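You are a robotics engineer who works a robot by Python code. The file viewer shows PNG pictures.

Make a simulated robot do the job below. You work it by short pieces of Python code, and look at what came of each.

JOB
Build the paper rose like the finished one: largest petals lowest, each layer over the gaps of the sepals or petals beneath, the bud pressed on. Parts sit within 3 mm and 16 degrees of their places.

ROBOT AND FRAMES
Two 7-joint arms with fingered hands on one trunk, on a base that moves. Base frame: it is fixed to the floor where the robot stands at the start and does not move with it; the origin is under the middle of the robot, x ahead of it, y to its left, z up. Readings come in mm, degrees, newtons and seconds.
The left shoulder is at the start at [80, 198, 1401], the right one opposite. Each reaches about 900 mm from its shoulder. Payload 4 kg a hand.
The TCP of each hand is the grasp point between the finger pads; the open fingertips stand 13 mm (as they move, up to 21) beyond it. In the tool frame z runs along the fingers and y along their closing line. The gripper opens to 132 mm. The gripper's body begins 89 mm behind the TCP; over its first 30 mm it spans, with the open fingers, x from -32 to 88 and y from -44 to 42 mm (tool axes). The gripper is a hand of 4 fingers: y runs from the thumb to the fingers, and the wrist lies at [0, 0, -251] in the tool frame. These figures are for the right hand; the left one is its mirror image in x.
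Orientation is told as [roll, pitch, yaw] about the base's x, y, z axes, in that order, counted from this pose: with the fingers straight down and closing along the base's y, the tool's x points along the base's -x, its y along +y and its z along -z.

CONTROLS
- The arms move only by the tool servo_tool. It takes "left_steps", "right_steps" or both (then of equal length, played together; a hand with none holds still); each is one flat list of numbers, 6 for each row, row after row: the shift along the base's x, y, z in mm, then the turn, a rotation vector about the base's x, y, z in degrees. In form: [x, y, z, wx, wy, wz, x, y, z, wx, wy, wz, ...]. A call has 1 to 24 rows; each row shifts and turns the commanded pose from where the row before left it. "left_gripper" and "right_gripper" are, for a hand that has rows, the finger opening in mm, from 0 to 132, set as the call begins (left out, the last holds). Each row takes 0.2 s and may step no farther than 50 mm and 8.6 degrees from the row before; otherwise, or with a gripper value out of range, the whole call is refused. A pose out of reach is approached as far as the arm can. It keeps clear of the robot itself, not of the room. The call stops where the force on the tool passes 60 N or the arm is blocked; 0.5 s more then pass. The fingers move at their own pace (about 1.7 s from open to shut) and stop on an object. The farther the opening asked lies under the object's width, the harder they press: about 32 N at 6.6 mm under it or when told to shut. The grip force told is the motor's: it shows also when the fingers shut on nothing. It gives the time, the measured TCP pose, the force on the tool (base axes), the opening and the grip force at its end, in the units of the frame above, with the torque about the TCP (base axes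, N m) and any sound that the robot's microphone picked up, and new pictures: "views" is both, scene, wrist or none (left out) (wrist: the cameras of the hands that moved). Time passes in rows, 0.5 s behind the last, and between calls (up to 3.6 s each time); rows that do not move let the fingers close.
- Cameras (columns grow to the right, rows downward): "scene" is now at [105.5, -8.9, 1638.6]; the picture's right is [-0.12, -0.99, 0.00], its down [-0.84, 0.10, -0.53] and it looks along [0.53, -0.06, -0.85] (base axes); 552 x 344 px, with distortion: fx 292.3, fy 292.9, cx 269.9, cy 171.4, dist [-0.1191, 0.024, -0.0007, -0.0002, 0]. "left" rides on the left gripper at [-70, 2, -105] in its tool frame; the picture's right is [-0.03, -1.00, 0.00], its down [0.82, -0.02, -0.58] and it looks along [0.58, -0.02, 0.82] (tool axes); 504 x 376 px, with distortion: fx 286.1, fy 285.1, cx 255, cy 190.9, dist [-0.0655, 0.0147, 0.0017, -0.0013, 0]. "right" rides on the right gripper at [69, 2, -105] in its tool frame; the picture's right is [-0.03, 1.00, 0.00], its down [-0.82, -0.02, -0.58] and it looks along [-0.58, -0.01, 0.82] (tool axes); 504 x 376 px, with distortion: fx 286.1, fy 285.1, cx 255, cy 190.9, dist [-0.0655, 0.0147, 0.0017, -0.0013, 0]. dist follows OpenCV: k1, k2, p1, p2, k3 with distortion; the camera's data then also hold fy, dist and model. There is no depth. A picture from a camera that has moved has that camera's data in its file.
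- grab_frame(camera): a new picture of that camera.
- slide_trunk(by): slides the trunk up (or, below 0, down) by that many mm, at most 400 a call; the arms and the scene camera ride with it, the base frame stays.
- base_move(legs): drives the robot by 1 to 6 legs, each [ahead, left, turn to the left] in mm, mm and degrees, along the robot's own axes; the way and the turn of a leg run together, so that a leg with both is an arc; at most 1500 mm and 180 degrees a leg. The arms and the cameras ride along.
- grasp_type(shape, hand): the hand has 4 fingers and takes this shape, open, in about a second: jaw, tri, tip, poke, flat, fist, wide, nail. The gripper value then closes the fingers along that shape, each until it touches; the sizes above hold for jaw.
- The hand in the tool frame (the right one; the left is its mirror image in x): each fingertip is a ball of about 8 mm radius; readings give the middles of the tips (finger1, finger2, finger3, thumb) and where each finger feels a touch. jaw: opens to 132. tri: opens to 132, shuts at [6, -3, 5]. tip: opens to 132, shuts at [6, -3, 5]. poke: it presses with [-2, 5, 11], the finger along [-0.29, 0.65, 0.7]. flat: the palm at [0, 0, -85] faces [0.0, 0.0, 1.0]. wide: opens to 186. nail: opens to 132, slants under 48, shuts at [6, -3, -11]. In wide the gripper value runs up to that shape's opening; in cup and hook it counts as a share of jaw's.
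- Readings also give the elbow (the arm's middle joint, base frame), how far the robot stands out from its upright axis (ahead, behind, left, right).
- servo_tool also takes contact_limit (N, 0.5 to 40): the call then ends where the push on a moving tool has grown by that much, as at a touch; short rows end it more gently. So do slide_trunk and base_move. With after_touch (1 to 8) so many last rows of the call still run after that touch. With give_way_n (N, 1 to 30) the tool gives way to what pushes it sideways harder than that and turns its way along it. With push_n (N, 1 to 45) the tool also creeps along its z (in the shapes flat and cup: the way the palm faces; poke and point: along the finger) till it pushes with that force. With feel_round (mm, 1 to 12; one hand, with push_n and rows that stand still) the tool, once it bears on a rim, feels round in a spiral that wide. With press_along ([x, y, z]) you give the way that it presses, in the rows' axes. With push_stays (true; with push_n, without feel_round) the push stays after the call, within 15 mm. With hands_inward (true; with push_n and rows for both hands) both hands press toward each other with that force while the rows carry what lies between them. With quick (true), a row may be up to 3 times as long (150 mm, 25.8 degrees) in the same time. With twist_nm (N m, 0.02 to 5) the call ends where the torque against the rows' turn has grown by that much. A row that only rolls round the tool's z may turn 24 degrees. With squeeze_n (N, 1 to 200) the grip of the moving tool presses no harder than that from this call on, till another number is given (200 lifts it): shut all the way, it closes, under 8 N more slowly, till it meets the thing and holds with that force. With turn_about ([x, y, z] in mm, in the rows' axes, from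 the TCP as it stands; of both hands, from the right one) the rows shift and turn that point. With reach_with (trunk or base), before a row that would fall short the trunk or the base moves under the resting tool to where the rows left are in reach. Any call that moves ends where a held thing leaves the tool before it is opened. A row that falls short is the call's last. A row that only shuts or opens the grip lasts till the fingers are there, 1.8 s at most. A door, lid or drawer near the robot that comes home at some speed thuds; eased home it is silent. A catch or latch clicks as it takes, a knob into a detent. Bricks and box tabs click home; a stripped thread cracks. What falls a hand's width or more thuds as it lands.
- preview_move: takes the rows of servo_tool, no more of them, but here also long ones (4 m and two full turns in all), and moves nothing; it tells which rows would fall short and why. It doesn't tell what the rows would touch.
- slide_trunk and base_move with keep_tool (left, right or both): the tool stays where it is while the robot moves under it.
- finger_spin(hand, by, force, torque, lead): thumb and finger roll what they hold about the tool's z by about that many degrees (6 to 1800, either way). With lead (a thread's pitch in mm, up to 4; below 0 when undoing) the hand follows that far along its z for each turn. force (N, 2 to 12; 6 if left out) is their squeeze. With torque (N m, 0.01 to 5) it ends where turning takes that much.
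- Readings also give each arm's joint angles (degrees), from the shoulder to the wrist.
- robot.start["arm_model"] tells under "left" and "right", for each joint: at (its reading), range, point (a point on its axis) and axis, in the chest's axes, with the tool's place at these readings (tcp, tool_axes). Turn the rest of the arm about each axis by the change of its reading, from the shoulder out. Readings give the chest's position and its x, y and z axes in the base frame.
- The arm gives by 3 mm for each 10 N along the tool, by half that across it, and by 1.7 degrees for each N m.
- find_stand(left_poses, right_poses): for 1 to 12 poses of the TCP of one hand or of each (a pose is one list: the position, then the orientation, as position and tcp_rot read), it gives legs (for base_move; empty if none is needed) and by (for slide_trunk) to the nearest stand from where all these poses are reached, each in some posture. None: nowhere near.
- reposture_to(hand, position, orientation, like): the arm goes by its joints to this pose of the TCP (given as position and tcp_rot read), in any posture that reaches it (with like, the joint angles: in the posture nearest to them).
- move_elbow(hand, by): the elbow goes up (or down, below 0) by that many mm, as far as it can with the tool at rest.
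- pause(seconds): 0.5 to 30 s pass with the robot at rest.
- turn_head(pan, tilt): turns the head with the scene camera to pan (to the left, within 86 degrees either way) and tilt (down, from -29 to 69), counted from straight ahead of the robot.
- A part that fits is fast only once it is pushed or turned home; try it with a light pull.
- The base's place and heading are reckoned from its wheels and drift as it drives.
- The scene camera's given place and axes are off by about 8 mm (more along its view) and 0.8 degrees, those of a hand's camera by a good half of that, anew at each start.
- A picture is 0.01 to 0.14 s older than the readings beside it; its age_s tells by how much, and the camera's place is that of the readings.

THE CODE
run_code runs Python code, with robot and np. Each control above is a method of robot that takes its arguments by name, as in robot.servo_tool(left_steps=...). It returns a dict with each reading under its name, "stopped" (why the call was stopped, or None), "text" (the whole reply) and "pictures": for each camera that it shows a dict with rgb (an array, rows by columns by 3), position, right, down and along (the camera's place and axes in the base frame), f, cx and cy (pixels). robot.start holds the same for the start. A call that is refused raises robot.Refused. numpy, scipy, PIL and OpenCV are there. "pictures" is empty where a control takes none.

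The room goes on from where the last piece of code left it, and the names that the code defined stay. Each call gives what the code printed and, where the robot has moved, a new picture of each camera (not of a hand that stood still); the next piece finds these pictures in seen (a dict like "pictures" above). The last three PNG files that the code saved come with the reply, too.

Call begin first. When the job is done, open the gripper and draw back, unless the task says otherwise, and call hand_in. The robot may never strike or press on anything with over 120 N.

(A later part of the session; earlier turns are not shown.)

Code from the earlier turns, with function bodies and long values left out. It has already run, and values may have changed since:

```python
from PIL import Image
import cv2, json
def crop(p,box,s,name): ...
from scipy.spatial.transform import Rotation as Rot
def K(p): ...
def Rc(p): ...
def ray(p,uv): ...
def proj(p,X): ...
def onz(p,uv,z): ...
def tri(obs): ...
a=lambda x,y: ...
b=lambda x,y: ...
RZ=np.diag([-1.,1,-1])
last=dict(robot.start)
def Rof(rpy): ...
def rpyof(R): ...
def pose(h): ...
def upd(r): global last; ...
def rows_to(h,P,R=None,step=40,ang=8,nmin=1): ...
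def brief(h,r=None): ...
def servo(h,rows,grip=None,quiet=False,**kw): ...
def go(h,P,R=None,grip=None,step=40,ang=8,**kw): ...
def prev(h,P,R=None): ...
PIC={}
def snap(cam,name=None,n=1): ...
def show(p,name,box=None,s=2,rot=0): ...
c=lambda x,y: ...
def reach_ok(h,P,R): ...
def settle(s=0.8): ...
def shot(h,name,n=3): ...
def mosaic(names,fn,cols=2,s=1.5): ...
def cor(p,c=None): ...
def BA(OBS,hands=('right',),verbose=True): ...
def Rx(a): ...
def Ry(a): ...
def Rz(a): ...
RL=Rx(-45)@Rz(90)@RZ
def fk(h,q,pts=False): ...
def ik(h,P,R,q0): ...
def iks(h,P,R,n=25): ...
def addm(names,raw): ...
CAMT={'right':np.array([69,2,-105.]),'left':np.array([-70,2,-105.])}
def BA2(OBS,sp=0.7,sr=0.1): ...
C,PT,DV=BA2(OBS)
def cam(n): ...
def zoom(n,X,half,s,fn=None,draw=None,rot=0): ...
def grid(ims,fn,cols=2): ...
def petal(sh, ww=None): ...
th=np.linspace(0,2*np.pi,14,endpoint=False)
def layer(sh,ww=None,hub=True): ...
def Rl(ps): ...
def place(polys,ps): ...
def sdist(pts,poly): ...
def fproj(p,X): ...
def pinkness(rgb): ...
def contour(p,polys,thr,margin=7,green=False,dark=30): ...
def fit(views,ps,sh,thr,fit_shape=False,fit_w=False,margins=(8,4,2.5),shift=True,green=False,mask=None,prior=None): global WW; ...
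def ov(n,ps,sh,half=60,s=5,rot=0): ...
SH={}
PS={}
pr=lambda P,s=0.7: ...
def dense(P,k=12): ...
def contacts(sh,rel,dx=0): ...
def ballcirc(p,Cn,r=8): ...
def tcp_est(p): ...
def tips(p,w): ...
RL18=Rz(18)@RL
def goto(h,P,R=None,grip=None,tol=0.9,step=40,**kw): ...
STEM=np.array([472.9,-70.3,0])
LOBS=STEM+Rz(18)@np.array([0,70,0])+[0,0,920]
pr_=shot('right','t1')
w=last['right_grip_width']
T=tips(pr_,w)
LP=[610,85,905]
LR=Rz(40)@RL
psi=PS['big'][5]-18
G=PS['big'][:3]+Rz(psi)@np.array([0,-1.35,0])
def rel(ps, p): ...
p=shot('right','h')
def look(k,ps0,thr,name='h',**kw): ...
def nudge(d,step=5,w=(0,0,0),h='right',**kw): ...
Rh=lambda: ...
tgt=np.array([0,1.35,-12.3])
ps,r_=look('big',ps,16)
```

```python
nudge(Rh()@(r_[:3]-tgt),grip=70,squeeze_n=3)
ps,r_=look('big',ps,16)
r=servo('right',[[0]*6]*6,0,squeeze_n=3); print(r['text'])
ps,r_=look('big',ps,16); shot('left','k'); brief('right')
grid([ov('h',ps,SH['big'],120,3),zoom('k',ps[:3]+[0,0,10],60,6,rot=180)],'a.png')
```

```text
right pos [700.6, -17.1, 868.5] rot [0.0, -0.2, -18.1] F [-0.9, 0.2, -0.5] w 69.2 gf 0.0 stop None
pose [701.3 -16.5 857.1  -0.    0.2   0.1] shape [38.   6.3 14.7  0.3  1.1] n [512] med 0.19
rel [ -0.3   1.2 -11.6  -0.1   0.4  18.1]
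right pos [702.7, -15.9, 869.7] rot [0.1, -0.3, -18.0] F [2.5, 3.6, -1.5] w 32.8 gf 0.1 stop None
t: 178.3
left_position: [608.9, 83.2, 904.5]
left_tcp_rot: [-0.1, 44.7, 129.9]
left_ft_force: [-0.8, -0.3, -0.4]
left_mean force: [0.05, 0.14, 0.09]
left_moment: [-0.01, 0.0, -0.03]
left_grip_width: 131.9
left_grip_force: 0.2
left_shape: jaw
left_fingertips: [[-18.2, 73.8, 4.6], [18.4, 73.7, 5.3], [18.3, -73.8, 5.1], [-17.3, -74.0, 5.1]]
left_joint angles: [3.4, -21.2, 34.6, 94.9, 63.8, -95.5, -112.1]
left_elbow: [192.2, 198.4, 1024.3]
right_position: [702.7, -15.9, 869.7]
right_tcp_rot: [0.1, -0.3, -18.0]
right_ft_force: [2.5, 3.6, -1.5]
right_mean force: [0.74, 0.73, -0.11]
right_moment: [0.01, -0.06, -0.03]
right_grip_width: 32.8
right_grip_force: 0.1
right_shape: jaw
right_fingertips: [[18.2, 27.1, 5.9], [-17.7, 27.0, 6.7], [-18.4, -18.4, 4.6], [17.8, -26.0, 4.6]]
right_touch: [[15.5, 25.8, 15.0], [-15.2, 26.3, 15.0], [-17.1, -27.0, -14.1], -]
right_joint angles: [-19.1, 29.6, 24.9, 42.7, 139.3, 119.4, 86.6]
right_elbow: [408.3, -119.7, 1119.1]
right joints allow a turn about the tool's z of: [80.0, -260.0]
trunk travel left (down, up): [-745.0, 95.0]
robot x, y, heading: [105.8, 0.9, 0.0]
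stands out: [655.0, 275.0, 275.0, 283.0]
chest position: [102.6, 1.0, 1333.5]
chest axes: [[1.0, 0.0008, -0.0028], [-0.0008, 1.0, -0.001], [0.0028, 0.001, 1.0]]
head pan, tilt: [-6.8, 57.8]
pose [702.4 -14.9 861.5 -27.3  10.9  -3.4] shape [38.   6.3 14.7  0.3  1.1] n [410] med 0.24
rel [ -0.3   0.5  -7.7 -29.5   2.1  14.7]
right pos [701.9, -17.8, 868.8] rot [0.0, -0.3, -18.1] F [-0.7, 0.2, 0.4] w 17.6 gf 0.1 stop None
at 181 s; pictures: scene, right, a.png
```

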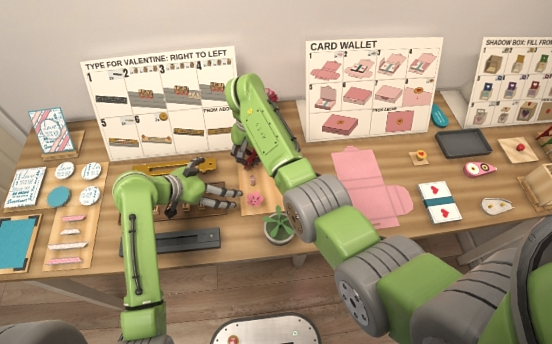

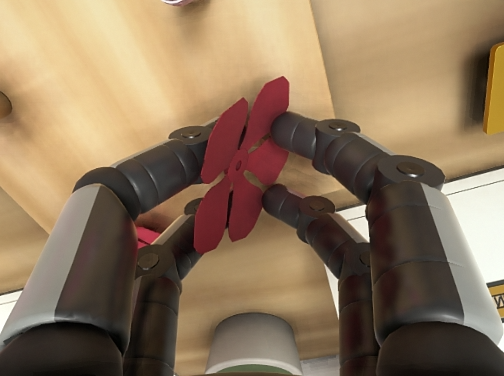

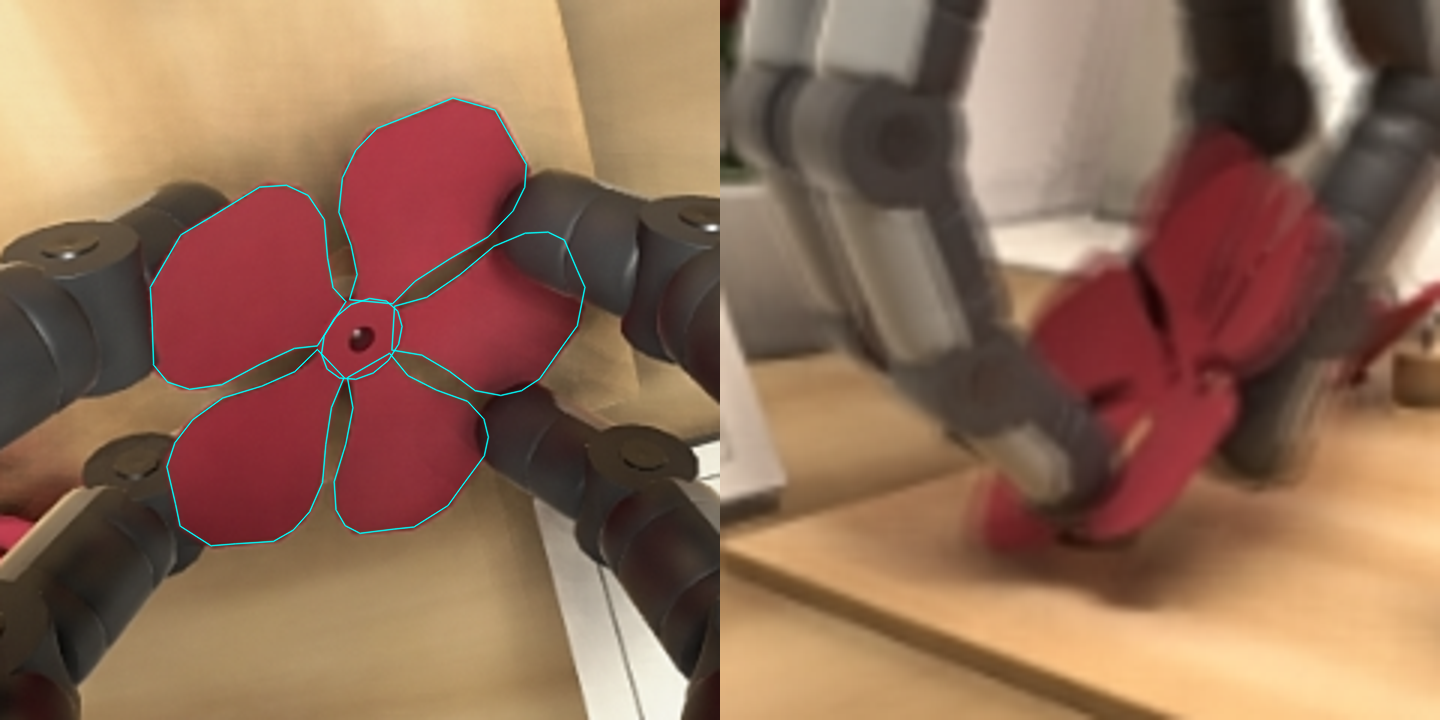

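```python
r=settle(0.5); print(r['text'][r['text'].find('right_position'):r['text'].find('right_joint')])
p=shot('right','h',2); shot('left','k',2)
grid([zoom('h',ps[:3],120,3),zoom('k',ps[:3]+[0,0,10],60,6,rot=180)],'a.png')
```

```text
right_position: [702.2, -16.5, 870.1]
right_tcp_rot: [0.1, -0.1, -18.0]
right_ft_force: [2.3, 2.9, -0.1]
right_mean force: [0.82, 1.39, 0.46]
right_moment: [0.04, -0.02, -0.01]
right_grip_width: 3.9
right_grip_force: 3.2
right_shape: jaw
right_fingertips: [[17.7, 11.5, 3.5], [-18.3, 9.4, 4.7], [-18.0, -5.0, 5.2], [17.5, -7.3, 4.1]]
right_touch: [[20.3, 6.3, 8.6], [-18.1, 4.4, 6.8], [-18.0, 1.1, 1.2], [13.3, -7.5, -4.6]]
at 183 s; pictures: scene, a.png
```

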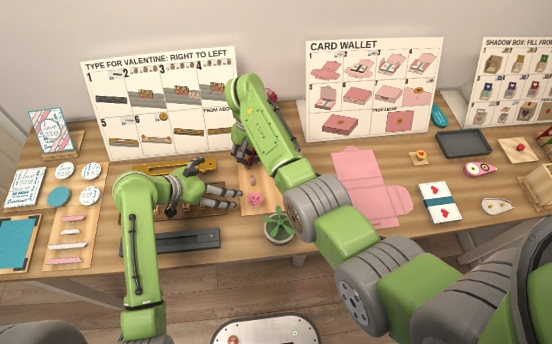

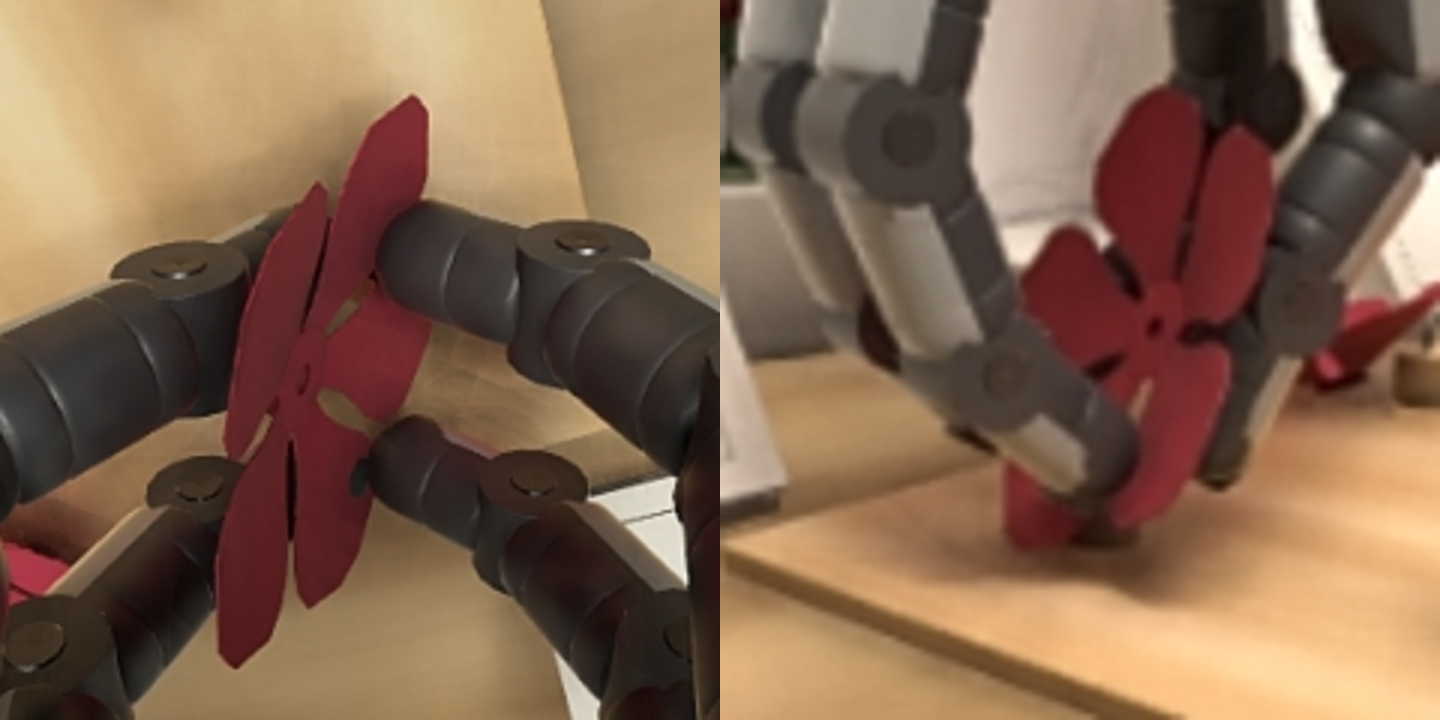

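```python
def fromrel(r_,p):
    Rh_=p['R']@RZ; M=Rh_@Rot.from_rotvec([r_[3],r_[4],0],degrees=True).as_matrix()@Rz(r_[5]); return mkps(tcp_est(p)+Rh_@np.array(r_[:3]),M)
def mkps(X,M):
    n=M[:,2]; ax=np.cross([0,0,1],n); a_=np.degrees(np.arctan2(np.linalg.norm(ax),n[2])); ax=ax/(np.linalg.norm(ax)+1e-12)*a_
    Z=Rot.from_rotvec(ax,degrees=True).as_matrix().T@M; return np.array([*X,ax[0],ax[1],np.degrees(np.arctan2(Z[1,0],Z[0,0]))])
p=PIC['h']
ps0=fromrel([0,-2,3,-66,3,14],p)
ps,_=fit(['h','k'],ps0,SH['big'],14,margins=(14,8,4,2.5))
ps,_=fit(['h','k'],ps,SH['big'],14,margins=(4,2.5))
print(rel(ps,p).round(1))
grid([ov('h',ps,SH['big'],120,3),ov('k',ps,SH['big'],60,6,rot=180)],'a.png')
def tolayer(X_tool,p,ps):
    W=tcp_est(p)+p['R']@np.array(X_tool)+np.array([0,0,-2.]); q=Rl(ps).T@(W-ps[:3]); a_=np.degrees(np.arctan2(q[1],q[0])); k=int(np.round(a_/72)); return k%5,(Rz(-72*k)@q).round(1)
for t,u in zip(last['right_fingertips'],last['right_touch']): print(t,tolayer(t,p,ps),'touch',u,tolayer(u,p,ps) if u is not None and len(u)==3 else None)
print(petal(SH['big'])[:9].round(1))
```

```text
pose [694.2 -19.9 876.2 -62.5  26.7 -14. ] shape [38.   6.3 14.7  0.3  1.1] n [256, 75] med 0.46
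pose [694.2 -20.  875.9 -62.4  26.8 -14.1] shape [38.   6.3 14.7  0.3  1.1] n [256, 77] med 0.31
[ -6.2  -4.9   5.9 -67.4   4.9   4. ]
[18.6, 12.0, 4.6] (2, array([20.2, -9.3,  9.9])) touch [20.4, 7.7, 8.3] (2, array([ 22.3, -10.3,   4.4]))
[-18.3, 9.4, 4.7] (0, array([25.7, 13.9, 10.6])) touch [-18.1, 4.3, 7.4] (0, array([26. , 14.4,  4.9]))
[-18.0, -5.0, 5.2] (0, array([25.9,  8.9, -2.9])) touch [-17.2, 1.1, 2.4] (0, array([24.5,  8.8,  3.7]))
[17.5, -7.3, 4.1] (2, array([14.2, -3.8, -7.6])) touch [13.8, -6.0, -5.4] (2, array([ 7.4,  1.9, -2.6]))
[[ 6.   4.  -1. ]
 [10.7  5.3  0.7]
 [15.4  8.8  2.2]
 [20.1 13.2  3.6]
 [24.9 15.   4.7]
 [28.8 14.7  5.4]
 [32.1 13.   5.9]
 [35.7  7.2  6.1]
 [38.   3.7  6.3]]
at 183 s; pictures: a.png
```

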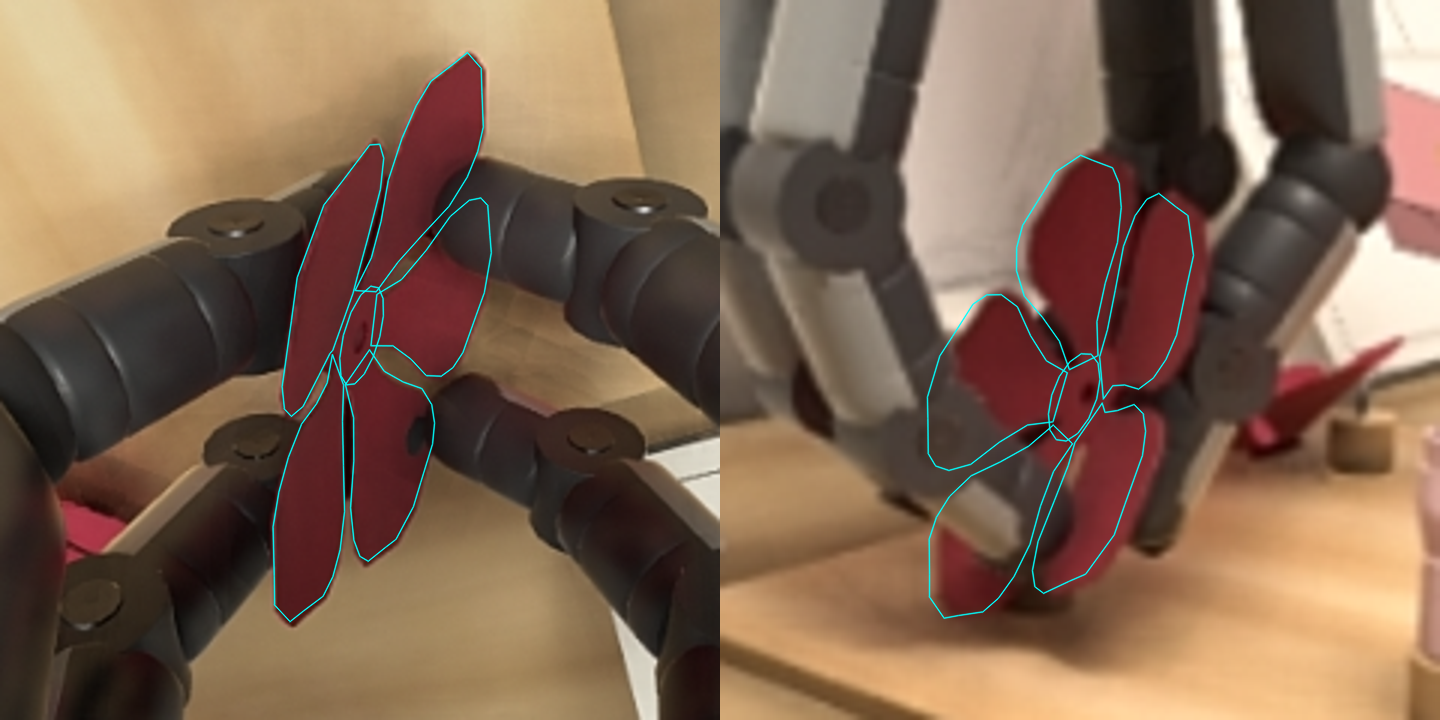

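```python
r_in=rel(ps,PIC['h'])
nudge([0,0,12],step=3); 
def lookh(k,r0,thr,name='h',margins=(5,2.5)):
    p=shot('right',name,2); ps,_=fit([name],fromrel2(r0,p),SH[k],thr,shift=False,margins=margins); r_=rel2(ps,p); print('rel',r_.round(1)); return ps,r_
def rel2(ps,p):
    Rh_=p['R']@RZ; return mkps(Rh_.T@(ps[:3]-tcp_est(p)),Rh_.T@Rl(ps))
fromrel2=fromrel
r_in=rel2(ps,PIC['h']); print(r_in.round(1))
ps,r1_=lookh('big',r_in,14)
nudge([-20,-20,50],step=8)
ps,r2_=lookh('big',r1_,14)
settle(5)
ps,r3_=lookh('big',r2_,14); print(last['right_fingertips'],last.get('right_touch'),last['right_grip_force'])
shot('left','k',2)
grid([ov('h',ps,SH['big'],120,3),ov('k',ps,SH['big'],60,6,rot=180)],'a.png')
```

```text
right pos [700.5, -18.5, 881.4] rot [0.0, -0.2, -18.0] F [0.7, 0.4, 0.1] w 3.3 gf 2.7 stop None
[ -6.2  -4.9   5.9 -67.7   6.2   4. ]
pose [693.4 -19.3 893.6 -73.   32.3  -4.5] shape [38.   6.3 14.7  0.3  1.1] n [234] med 0.77
rel [ -6.5  -3.7  12.4 -79.5   8.1  13.8]
right pos [681.6, -37.9, 931.4] rot [-0.1, -0.2, -18.1] F [1.4, -0.1, 1.0] w 3.2 gf 3.2 stop None
pose [675.  -40.2 943.3 -74.5  31.   -7.7] shape [38.   6.3 14.7  0.3  1.1] n [130] med 1.25
rel [ -5.8  -3.3  12.  -80.3   6.4  10.6]
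pose [677.4 -38.7 940.2 -78.1  28.   -4.1] shape [38.   6.3 14.7  0.3  1.1] n [127] med 0.71
rel [ -4.   -1.3   8.8 -83.    2.6  14. ]
[[17.8, 10.4, 3.5], [-18.8, 8.9, 5.2], [-18.0, -5.0, 5.2], [17.5, -7.3, 4.1]] [[20.5, 2.3, 5.3], [-19.3, 2.8, 5.5], [-17.1, 1.9, 3.8], None] 3.0
at 194 s; pictures: scene, right, a.png
```

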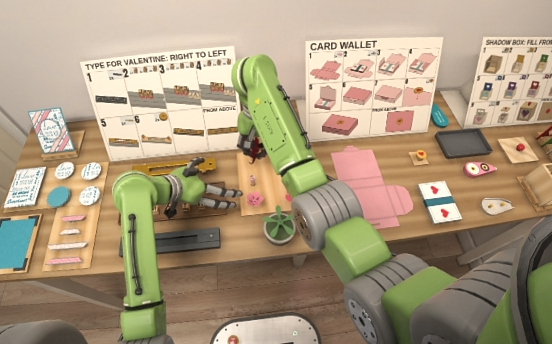

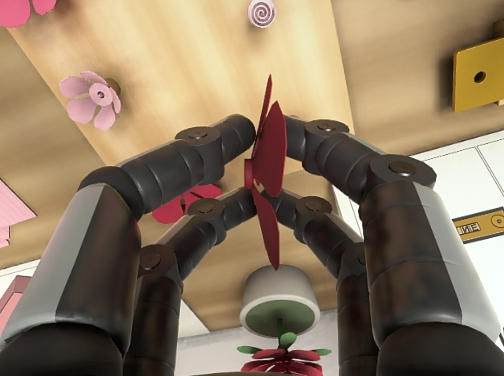

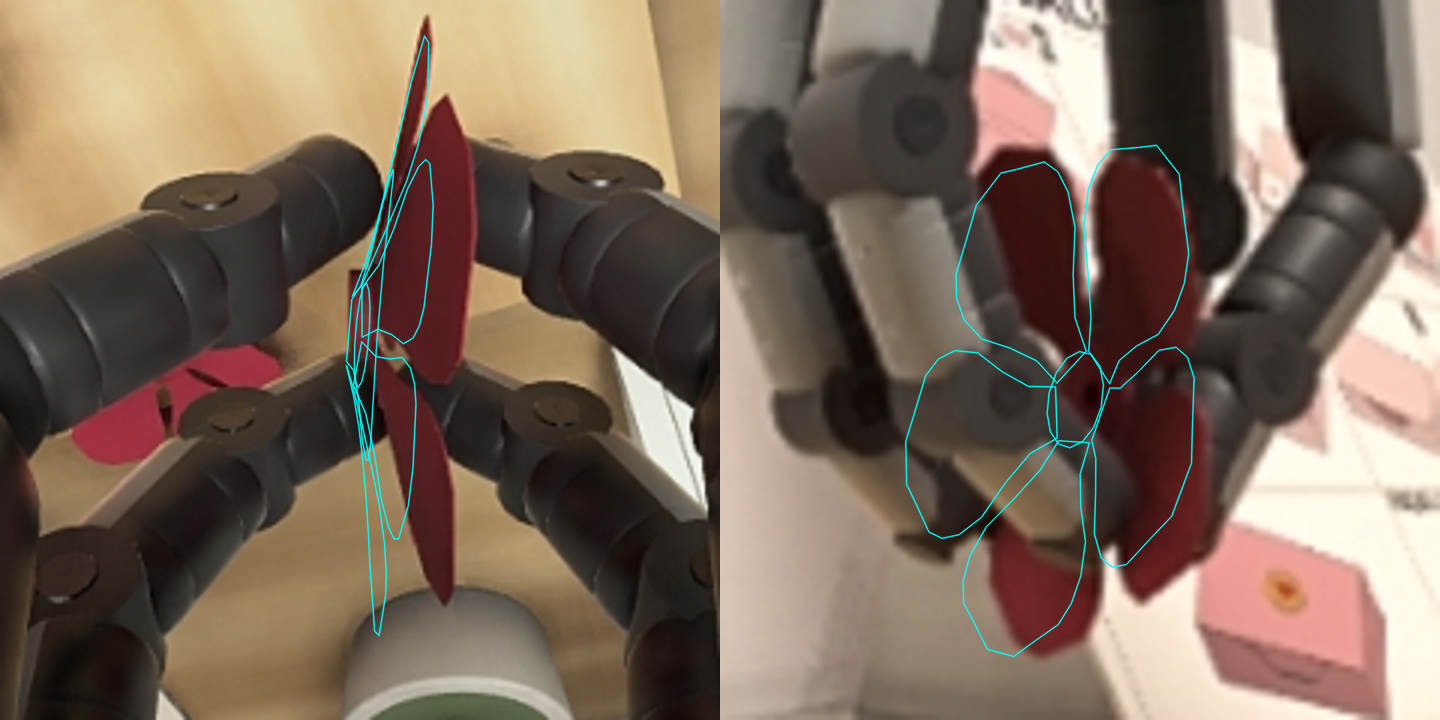

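```python
p=PIC['h']; best=None
for r0 in ([-5,0,12,-92,0,14],[-5,0,10,-92,-10,14],[-5,0,12,-92,10,14]):
    ps,_=fit(['h','k'],fromrel(r0,p),SH['big'],12,margins=(14,8,4,2.5)); print(rel2(ps,p).round(1))
    if best is None: best=ps
ps=best
grid([ov('h',ps,SH['big'],120,3),ov('k',ps,SH['big'],60,6,rot=180)],'a.png')
```

```text
pose [674.7 -36.7 939.6 -88.1  34.9 -14.6] shape [38.   6.3 14.7  0.3  1.1] n [199, 100] med 0.29
[ -7.2  -0.2   8.2 -94.6   6.    3.6]
pose [667.7 -31.4 945.3 -80.8  12.6   2.8] shape [38.   6.3 14.7  0.3  1.1] n [180, 66] med 0.58
[-15.5   2.6  14.  -80.7 -12.9  21. ]
pose [674.9 -36.8 939.1 -88.2  35.1 -14.6] shape [38.   6.3 14.7  0.3  1.1] n [198, 103] med 0.3
[ -7.1  -0.3   7.7 -94.7   6.1   3.6]
at 194 s; pictures: a.png
```

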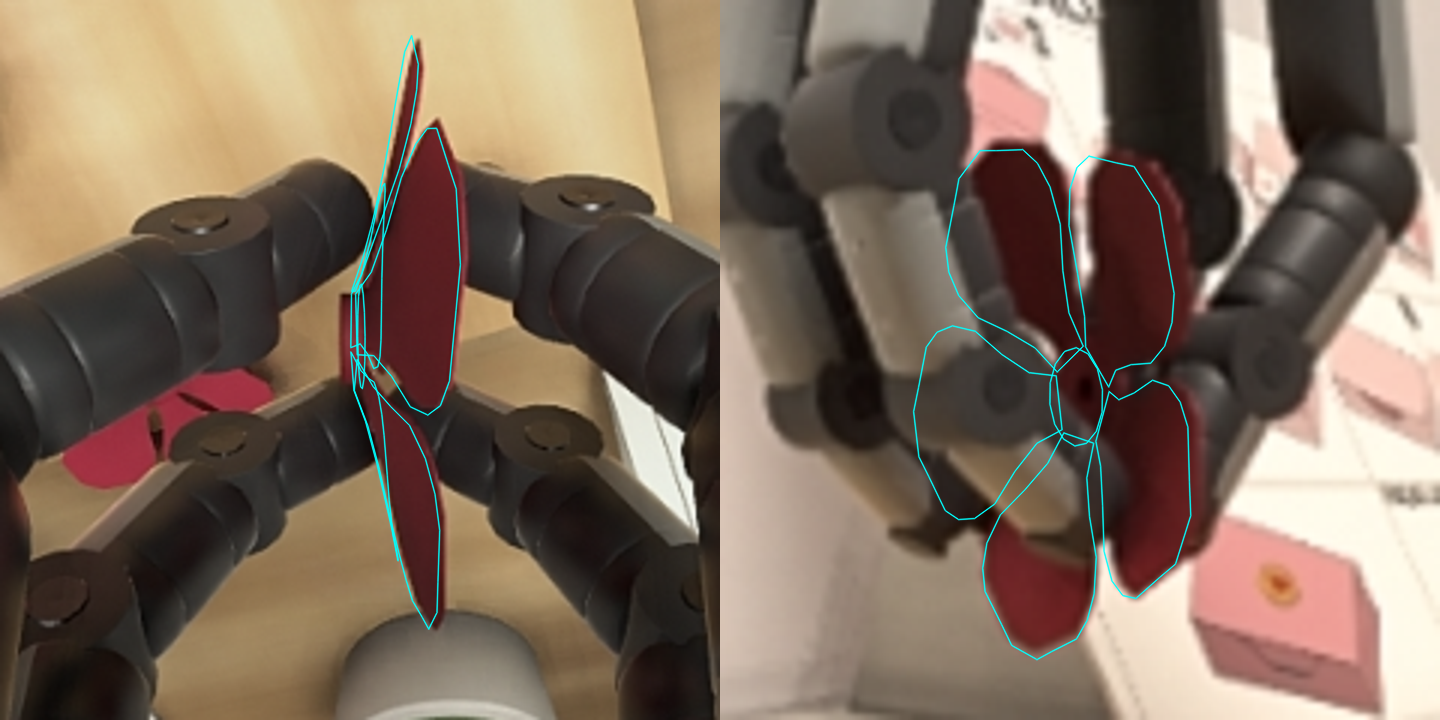

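```python
r_in=rel2(ps,PIC['h']); print(r_in.round(1))
def hand_for(X,M,r_):
    # hand pose (TCP, tool R) that puts the layer at X, M, given in-hand pose r_
    Rh_=M@Rl(r_).T; return np.array(X)-Rh_@r_[:3],Rh_@RZ
def stand_M(lean,k):
    a_=np.radians(lean); n=np.array([-np.cos(a_),0,np.sin(a_)]); up=np.array([np.sin(a_),0,np.cos(a_)])
    return np.stack([up,np.cross(n,up),n],1)@Rz(-72*k)
M=stand_M(6,4); pts=np.concatenate(layer(SH['big']))@M.T; print('low',pts[:,2].min())
X=np.array([595,-70,842-pts[:,2].min()]); Pst,Rst=hand_for(X,M,r_in); print(X,Pst.round(1),rpyof(Rst).round(1))
print([ (Pst+Rst@np.array(t)).round(1) for t in last['right_fingertips']])
q0=np.array(last['right_joint angles']); print(ik('right',Pst,Rst,q0))
for az in (252,324,180):
    Rth=Rz(az-270)@Rx(81)@RZ; Pth=STEM+[0,0,950]+Rz(az)@[34,-18,0]
    print(az,Pth.round(0),[ (q.round(0),fk('right',q,True)[2][3].round(0)) for q in iks('right',Pth,Rth,14)])
```

```text
[ -7.2  -0.2   8.2 -94.6   6.    3.6]
low -32.77099251686202
[595.         -70.         874.77099252] [593.2 -60.  870.7] [  9.7 -25.7  91.1]
[array([582.6, -75.5, 861.4]), array([583.2, -41.7, 875.5]), array([596.9, -41.1, 873.1]), array([600. , -73.4, 858.3])]
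(array([ -3.80394777,  -0.24202079,  49.847046  ,  48.93820964, 156.73267794, 134.76218112, -43.85815534]), np.float64(0.005265326358292193))
252 [445. -97. 950.] [(array([  36.,  -46.,   52.,   79., -152.,  136.,   30.]), array([ 126., -157., 1055.])), (array([  36.,  -31.,   23.,   99.,  134., -138.,  -39.]), array([ 121., -154., 1019.]))]
324 [ 490. -105.  950.] []
180 [439. -52. 950.] [(array([ -86.,  -65.,   55.,   87.,   66.,  102., -110.]), array([ 172., -341., 1092.])), (array([ -86.,  -55.,   37.,  100.,  -50., -103.,  129.]), array([ 171., -349., 1066.]))]
at 194 s; pictures: none, as the robot has not moved
```

```python
def pik(h,P,R,n=14): 
    for q in iks(h,P,R,n): print('   ',q.round(0),fk(h,q,True)[2][3].round(0))
print('stand'); pik('right',Pst,Rst)
M2=stand_M(6,4); M2=Rz(180)@M2; P2,R2=hand_for([655,-70,874.8],M2,r_in); print('stand-90',rpyof(R2).round(0)); pik('right',P2,R2)
for yaw in (-18,18,90):
    print('vert',yaw); pik('right',[620,-100,900],Rof([0,0,yaw]))
print('flip pose'); pik('right',[560,-130,1010],Rz(-18)@Rx(40)@RZ)
```

```text
stand
    [  -4.    2.   43.   56.   80. -138. -120.] [ 332. -187. 1073.]
    [ -4.  10.  24.  71. 149. 146. -49.] [ 334. -187. 1050.]
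stand-90 [ 10. -26. -89.]
    [ -27.    5.   73.    4.    5. -103.   59.] [ 348. -111. 1169.]
    [-27.   9.  40.  49. 109. 123. 157.] [ 340. -115. 1086.]
vert -18
    [-12.  -6.  66.  44. 133. 131.  73.] [ 322. -166. 1114.]
    [ -12.    9.   28.   78.   65. -153.    5.] [ 335. -163. 1056.]
    [ -12.   -9.   94.    5.   35. -109.  -25.] [ 322. -166. 1190.]
    [-12.  18.  10.  90. 108. 162.  48.] [ 339. -162. 1043.]
vert 18
    [-12.  -8.  71.  38. 135. 127.  39.] [ 321. -166. 1125.]
    [ -12.   -9.   94.    5.   35. -109.  -61.] [ 322. -166. 1190.]
    [ -12.    1.   46.   63.   56. -143.  -39.] [ 329. -165. 1079.]
    [-12.  16.  15.  87. 110. 160.  14.] [ 338. -162. 1045.]
vert 90
    [ -12.   -9.   93.    7.   36. -110. -132.] [ 322. -166. 1185.]
    [ -12.   -1.   52.   58.   54. -140. -114.] [ 327. -165. 1088.]
    [-12.  10.  27.  79. 115. 154. -53.] [ 335. -163. 1055.]
flip pose
    [ 15. -21.  57.  88. 163. 149.  54.] [ 245. -214. 1063.]
    [  15.  -11.   39.  101.  117. -160.   10.] [ 259. -218. 1038.]
    [  15.  -42.   94.   58.   88. -129.  -28.] [ 220. -207. 1134.]
at 194 s; pictures: none, as the robot has not moved
```

```python
go('right',[660,-60,990],step=15)
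go('left',[560,130,960],Rz(30)@RL)
Pf=[560,-130,1000]; Rf=Rz(-18)@Rx(30)@RZ
if reach_ok('right',Pf,Rf): go('right',Pf,Rf,step=20,ang=5)
ps,r_=lookh('big',r_in,12)
qs=[q for q in iks('right',Pf,Rf,20) if q[5]<0]; print([q.round(0) for q in qs],last['right_joint angles'])
q0=np.array(last['right_joint angles'])
for s in np.linspace(0,1,9): print(fk('right',q0+(qs[0]-q0)*s)[0].round(0))
```

```text
right pos [660.8, -60.3, 990.6] rot [0.0, 0.1, -18.1] F [-0.4, -0.1, 0.0] w 3.2 gf 2.9 stop None
left pos [563.7, 130.8, 960.4] rot [-0.2, 45.2, 120.1] F [0.8, -0.4, 0.4] w 131.9 gf 0.0 stop None
right pos [561.5, -130.4, 1000.6] rot [30.2, -0.1, -18.1] F [0.2, 0.1, 1.2] w 3.1 gf 3.2 stop None
pose [ 550.  -133.4 1014.   -56.6   22.1  -15.7] shape [38.   6.3 14.7  0.3  1.1] n [79] med 0.31
rel [-10.1   1.7  15.2 -90.8   4.5   1.2]
[array([   9.,  -15.,   50.,   93.,  107., -163.,   11.]), array([   9.,  -40.,   94.,   58.,   78., -131.,  -23.])] [8.9, -24.7, 66.1, 81.4, 151.2, 149.7, 53.2]
[ 560. -130. 1001.]
[ 655. -264. 1006.]
[ 723. -357. 1115.]
[ 743. -356. 1266.]
[ 717. -260. 1374.]
[ 665. -122. 1379.]
[ 612.  -23. 1277.]
[ 575.  -23. 1123.]
[ 560. -130. 1000.]
at 200 s; pictures: scene, right, left
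```

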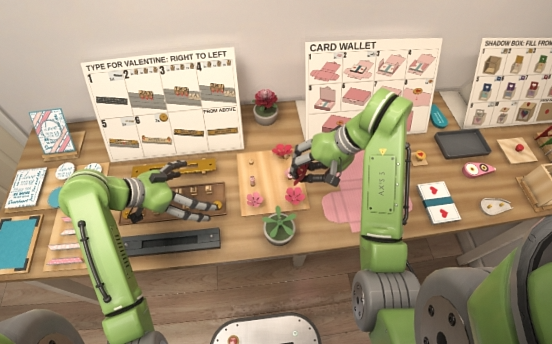

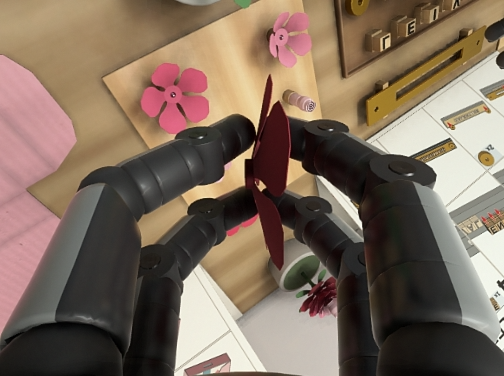

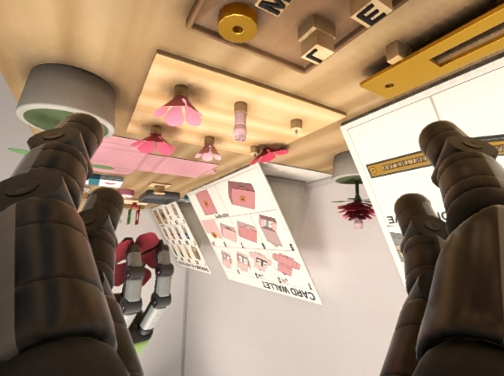

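```python
q,e=ik('right',np.array(Pf,float),Rf,0.5*(qs[0]+qs[1])); print(q.round(0),e)
h_before=PIC['h']
try:
    r=upd(robot.reposture_to(hand='right',position=Pf,orientation=[float(x) for x in rpyof(Rf)],like=[float(x) for x in q]))
    brief('right'); print(r['right_joint angles'],r['right_elbow'],r['chest position'])
except robot.Refused as e: print('refused',e)
shot('right','h2',2)
grid([Image.fromarray(x['rgb']).crop((190,60,340,290)).resize((600,920)) for x in (h_before,PIC['h2'])],'a.png')
```

```text
[   9.  -27.   71.   77.   91. -146.   -7.] 0.00029411683498629785
refused it found no way there; nothing moved
at 201 s; pictures: scene, a.png
```

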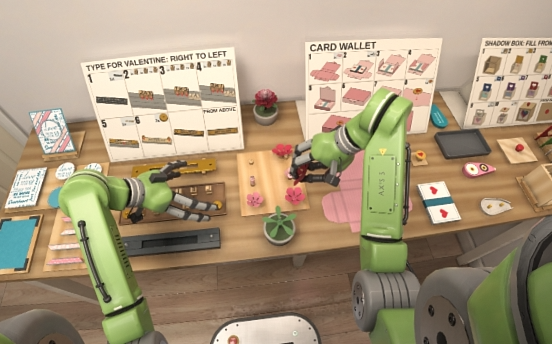

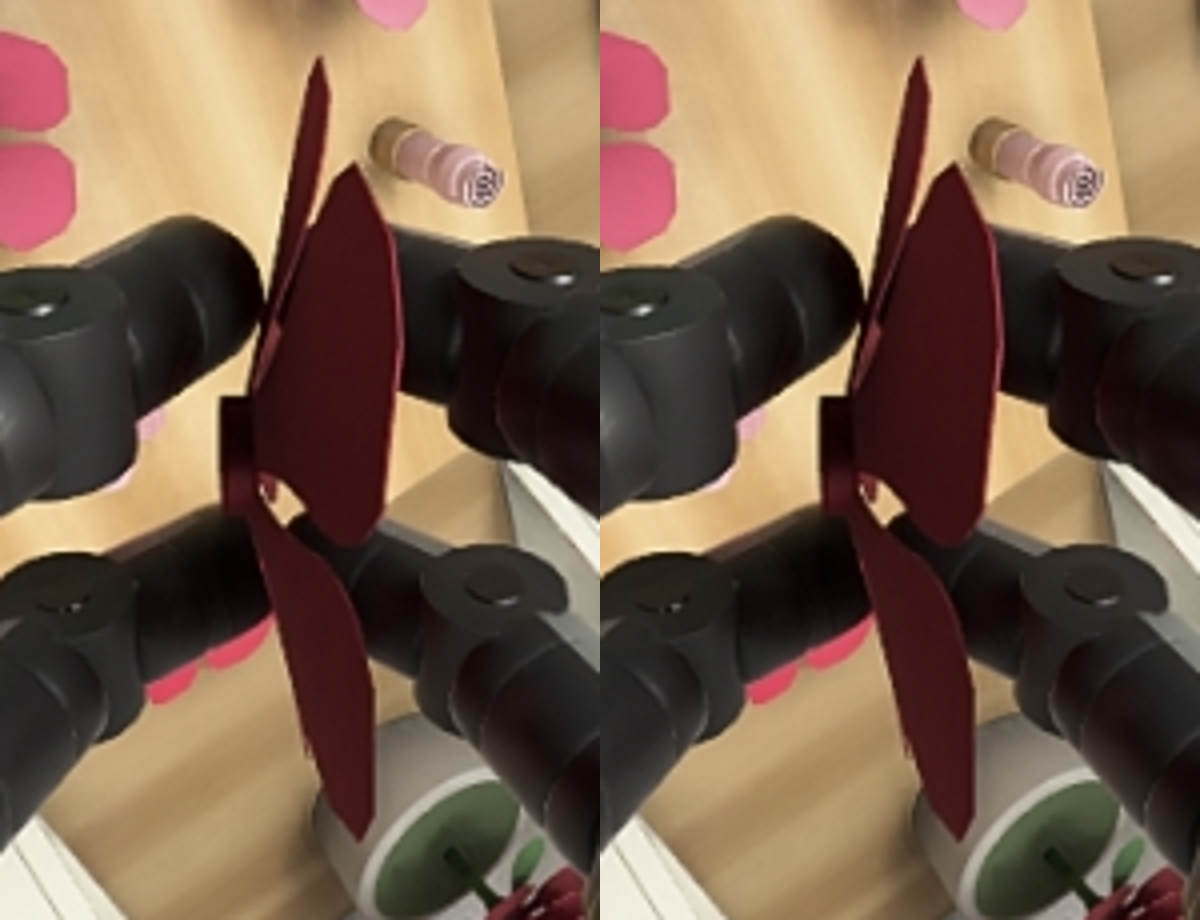

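```python
q0=np.array(last['right_joint angles']); qE=q.copy()
for s in (0.2,0.38,0.62,0.8,1.0):
    qq=q0+(qE-q0)*s; P_,R_=fk('right',qq); print(s,qq.round(0),P_.round(0))
    try:
        r=upd(robot.reposture_to(hand='right',position=[float(x) for x in P_],orientation=[float(x) for x in rpyof(R_)],like=[float(x) for x in qq]))
        brief('right'); print('   ',r['right_joint angles'])
        if r['stopped']: break
    except robot.Refused as e: print('refused',e); break
shot('right','h2',2)
grid([Image.fromarray(x['rgb']).crop((190,60,340,290)).resize((450,690)) for x in (h_before,PIC['h2'])],'a.png')
```

```text
0.2 [  9. -25.  67.  81. 139.  90.  41.] [ 687. -336. 1051.]
right pos [687.4, -336.2, 1051.4] rot [-34.6, -35.9, 22.4] F [-0.8, 0.0, 0.3] w 3.1 gf 2.9 stop None
    [8.8, -22.3, 61.3, 85.1, 138.2, 92.9, 39.8]
0.38 [  9. -26.  68.  80. 128.  37.  30.] [ 737. -374. 1249.]
right pos [737.3, -373.8, 1248.7] rot [-96.6, -4.6, 60.6] F [-0.1, -0.2, -0.8] w 3.1 gf 3.0 stop None
    [8.7, -25.6, 66.3, 81.0, 127.6, 37.1, 30.9]
0.62 [  9. -26.  69.  79. 114. -34.  16.] [ 707. -159. 1368.]
right pos [706.7, -158.8, 1368.3] rot [-175.6, 55.5, 31.4] F [0.5, 0.2, 1.5] w 3.1 gf 3.1 stop None
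    [9.0, -30.3, 74.6, 74.6, 118.6, -34.9, 11.1]
0.8 [  9. -27.  70.  78. 103. -87.   5.] [ 645.  -31. 1225.]
right pos [643.7, -31.5, 1224.8] rot [87.8, 36.2, -30.8] F [-0.3, -0.4, -0.4] w 3.1 gf 2.9 stop None
    [8.9, -30.1, 74.5, 75.0, 103.2, -86.8, 3.0]
1.0 [   9.  -27.   71.   77.   91. -146.   -7.] [ 561. -131. 1017.]
right pos [561.1, -131.9, 1018.1] rot [30.0, -0.1, -18.0] F [0.4, -0.5, 0.7] w 3.1 gf 2.7 stop None
    [8.9, -30.3, 76.2, 74.3, 89.8, -145.1, -8.7]
at 212 s; pictures: scene, right, a.png
```

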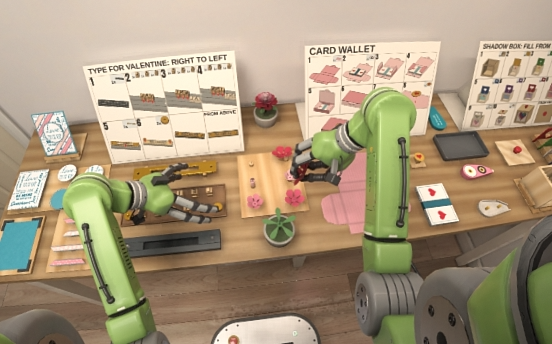

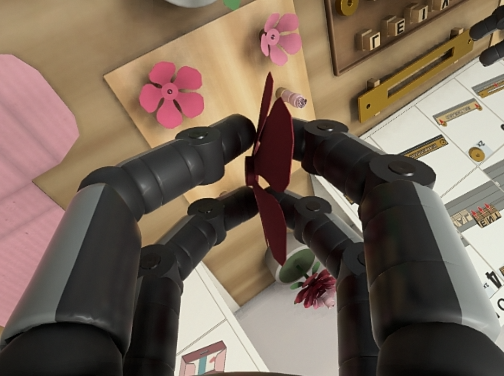

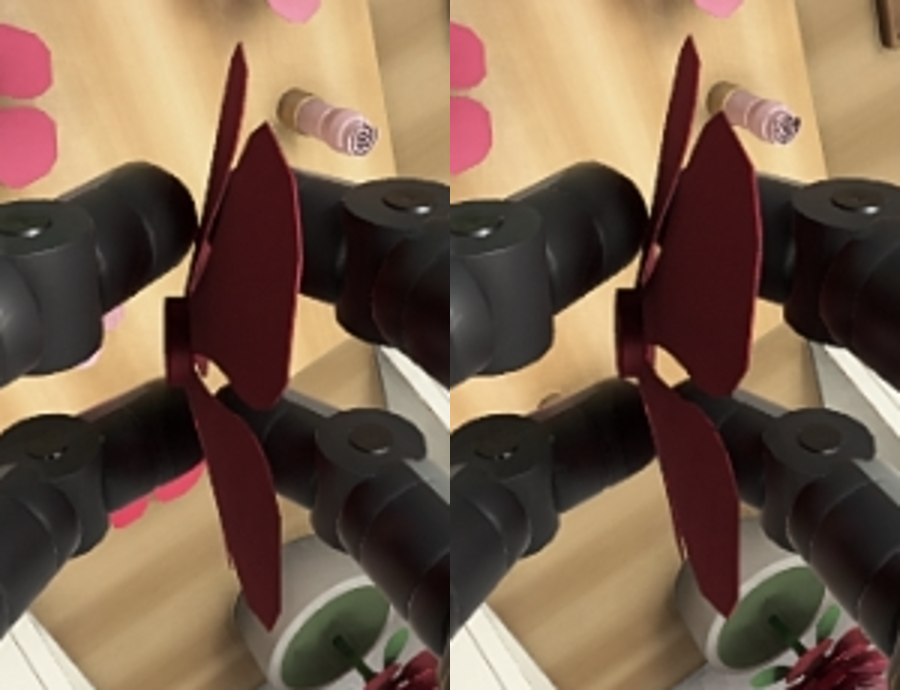

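```python
def pinkness(rgb):
    f=rgb.astype(np.float32); lab=cv2.cvtColor(f/255,cv2.COLOR_RGB2Lab)
    if METRIC=='ratio': return 100*(f[...,0]+f[...,2]-2*f[...,1])/(f.sum(2)+15),lab
    return lab[...,1]-0.6*lab[...,2],lab
METRIC='ratio'
go('right',[590,-80,980],[0,0,0],step=20,ang=5)
if reach_ok('right',Pst+[0,0,60],Rst): go('right',Pst+[0,0,60],Rst,step=20,ang=5)
print(last['right_joint angles'])
LP=[545,85,915];LR=Rz(25)@RL
if reach_ok('left',LP,LR): go('left',LP,LR)
shot('left','k',2); p=shot('right','h',2)
ps,_=fit(['h','k'],fromrel(r_in,p),SH['big'],22,margins=(8,4,2.5)); print(rel2(ps,p).round(1))
grid([ov('h',ps,SH['big'],120,3),ov('k',ps,SH['big'],60,6,rot=180)],'a.png')
```

```text
right pos [590.3, -79.1, 978.4] rot [0.1, -0.1, -0.3] F [-1.3, -0.2, 0.1] w 3.1 gf 2.8 stop None
right pos [590.6, -58.6, 929.3] rot [9.4, -25.5, 91.4] F [-0.6, -0.1, -0.1] w 3.1 gf 3.1 stop None
[-4.0, -0.8, 51.8, 55.2, 88.2, -148.0, -109.9]
left pos [543.6, 82.0, 915.2] rot [-0.2, 44.7, 114.7] F [-0.3, 1.0, -0.8] w 131.9 gf 0.0 stop None
pose [589.7 -68.6 933.9  -0.6 -86.3  68.7] shape [38.   6.3 14.7  0.3  1.1] n [296, 115] med 0.33
[ -7.5   2.2   7.2 -96.7   5.1   1. ]
at 222 s; pictures: scene, right, left, a.png
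```

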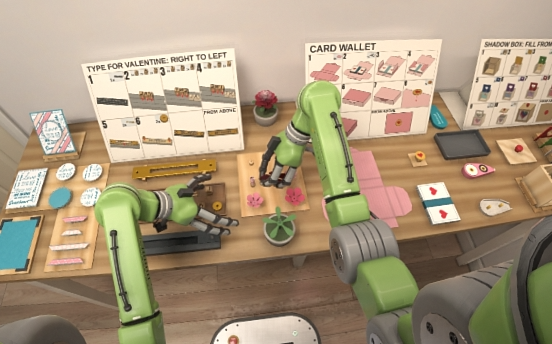

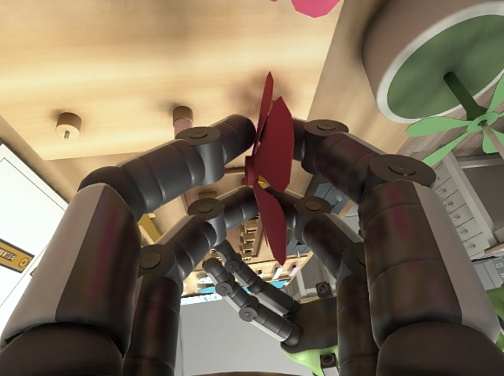

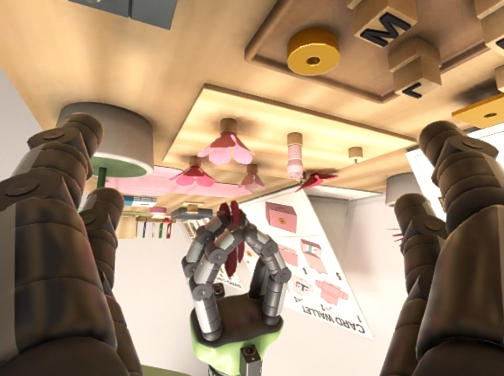

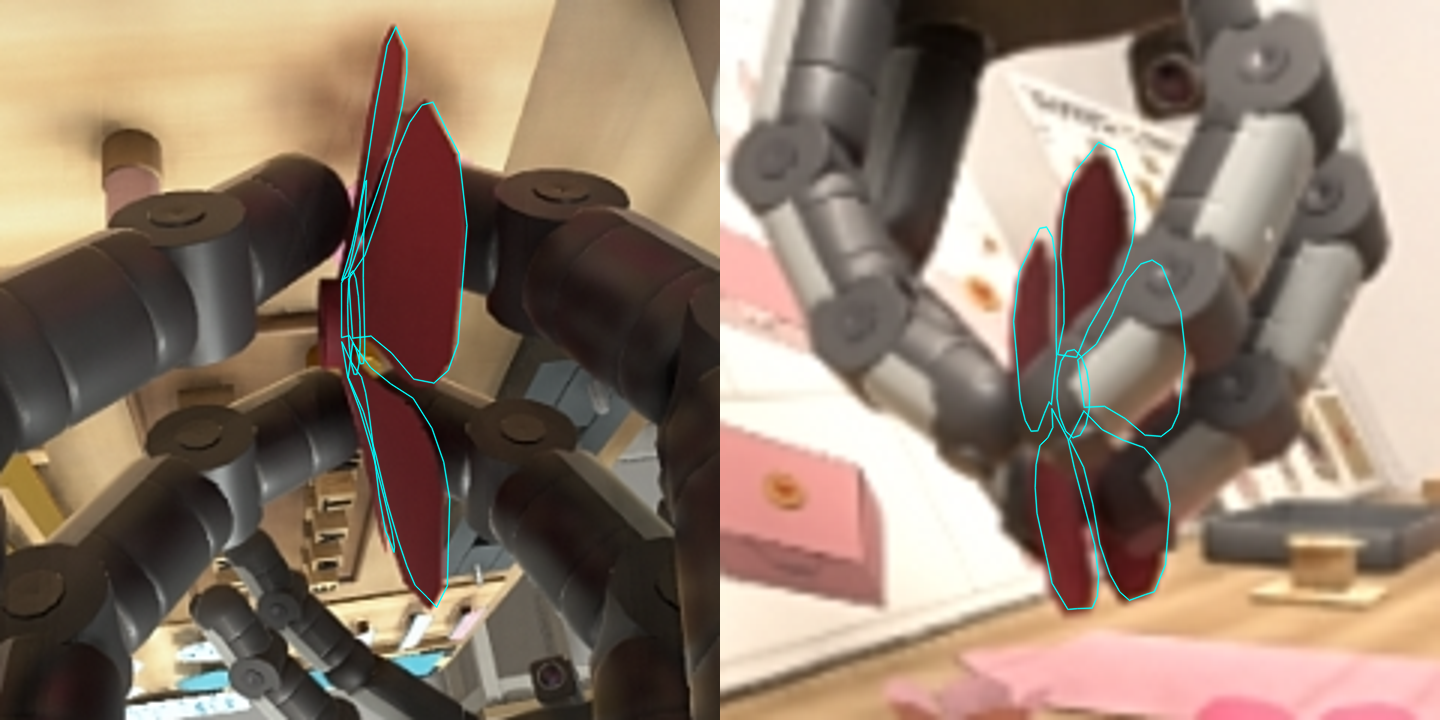

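```python
HUBT=4.6
def layer(sh,ww=None,hub=True):
    P=petal(sh,ww); out=[P@Rz(72*i).T for i in range(5)]
    if hub: out+= [np.stack([7*np.cos(th),7*np.sin(th),0*th+z],1) for z in (0,-HUBT/2,-HUBT)]
    return out
def look2(k,ps0,thr,margins=(6,3),views=('h','k'),**kw):
    if 'k' in views: shot('left','k',2)
    p=shot('right','h',2)
    if isinstance(ps0,tuple): ps0=fromrel(ps0[0],p)
    ps,_=fit(list(views),ps0,SH[k],thr,margins=margins,**kw); r_=rel2(ps,p); print('rel',r_.round(1))
    return ps,r_
def lows(k,ps): return [P[P[:,2].argmin()].round(1).tolist() for P in place(layer(SH[k],hub=False),ps)]
def both(k,ps,fn='a.png',hk=60):
    grid([ov('h',ps,SH[k],120,3),ov('k',ps,SH[k],hk,360//hk,rot=180)],fn)
ps,_=fit(['h','k'],ps,SH['big'],22,margins=(4,2.5)); r_in=rel2(ps,PIC['h']); print(r_in.round(1))
M=stand_M(7,4); pts=np.concatenate(layer(SH['big']))@M.T
X=np.array([610,-70,842-pts[:,2].min()]); Pst,Rst=hand_for(X,M,r_in); print(X,Pst.round(1),rpyof(Rst).round(1))
go('right',Pst+[0,0,50],Rst,step=10,ang=3)
goto('right',Pst+[0,0,8],Rst,step=6)
ps,r_in=look2('big',(r_in,),22); print(lows('big',ps)); both('big',ps)
```

```text
pose [589.7 -68.6 933.8  -0.5 -86.3  68.8] shape [38.   6.3 14.7  0.3  1.1] n [300, 115] med 0.33
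[ -7.5   2.2   7.1 -96.6   5.1   1.1]
[610.         -70.         874.60321467] [610.5 -60.2 870.6] [ 13.1 -22.7  90.4]
right pos [611.8, -61.8, 921.7] rot [13.2, -22.7, 90.4] F [0.3, -0.4, 0.1] w 3.1 gf 3.1 stop None
right pos [610.0, -60.1, 878.8] rot [13.1, -22.7, 90.4] F [-0.9, 0.7, 0.0] w 3.1 gf 2.6 stop None
pose [609.2 -73.  882.7   3.7 -81.6  77.4] shape [38.   6.3 14.7  0.3  1.1] n [75, 77] med 0.6
rel [-10.1   2.6   8.6 -94.6   1.9   6.3]
[[602.1, -45.4, 875.6], [598.3, -66.8, 850.0], [599.1, -83.4, 850.8], [606.0, -96.7, 878.0], [610.8, -68.7, 888.3]]
at 228 s; pictures: scene, right, a.png
```

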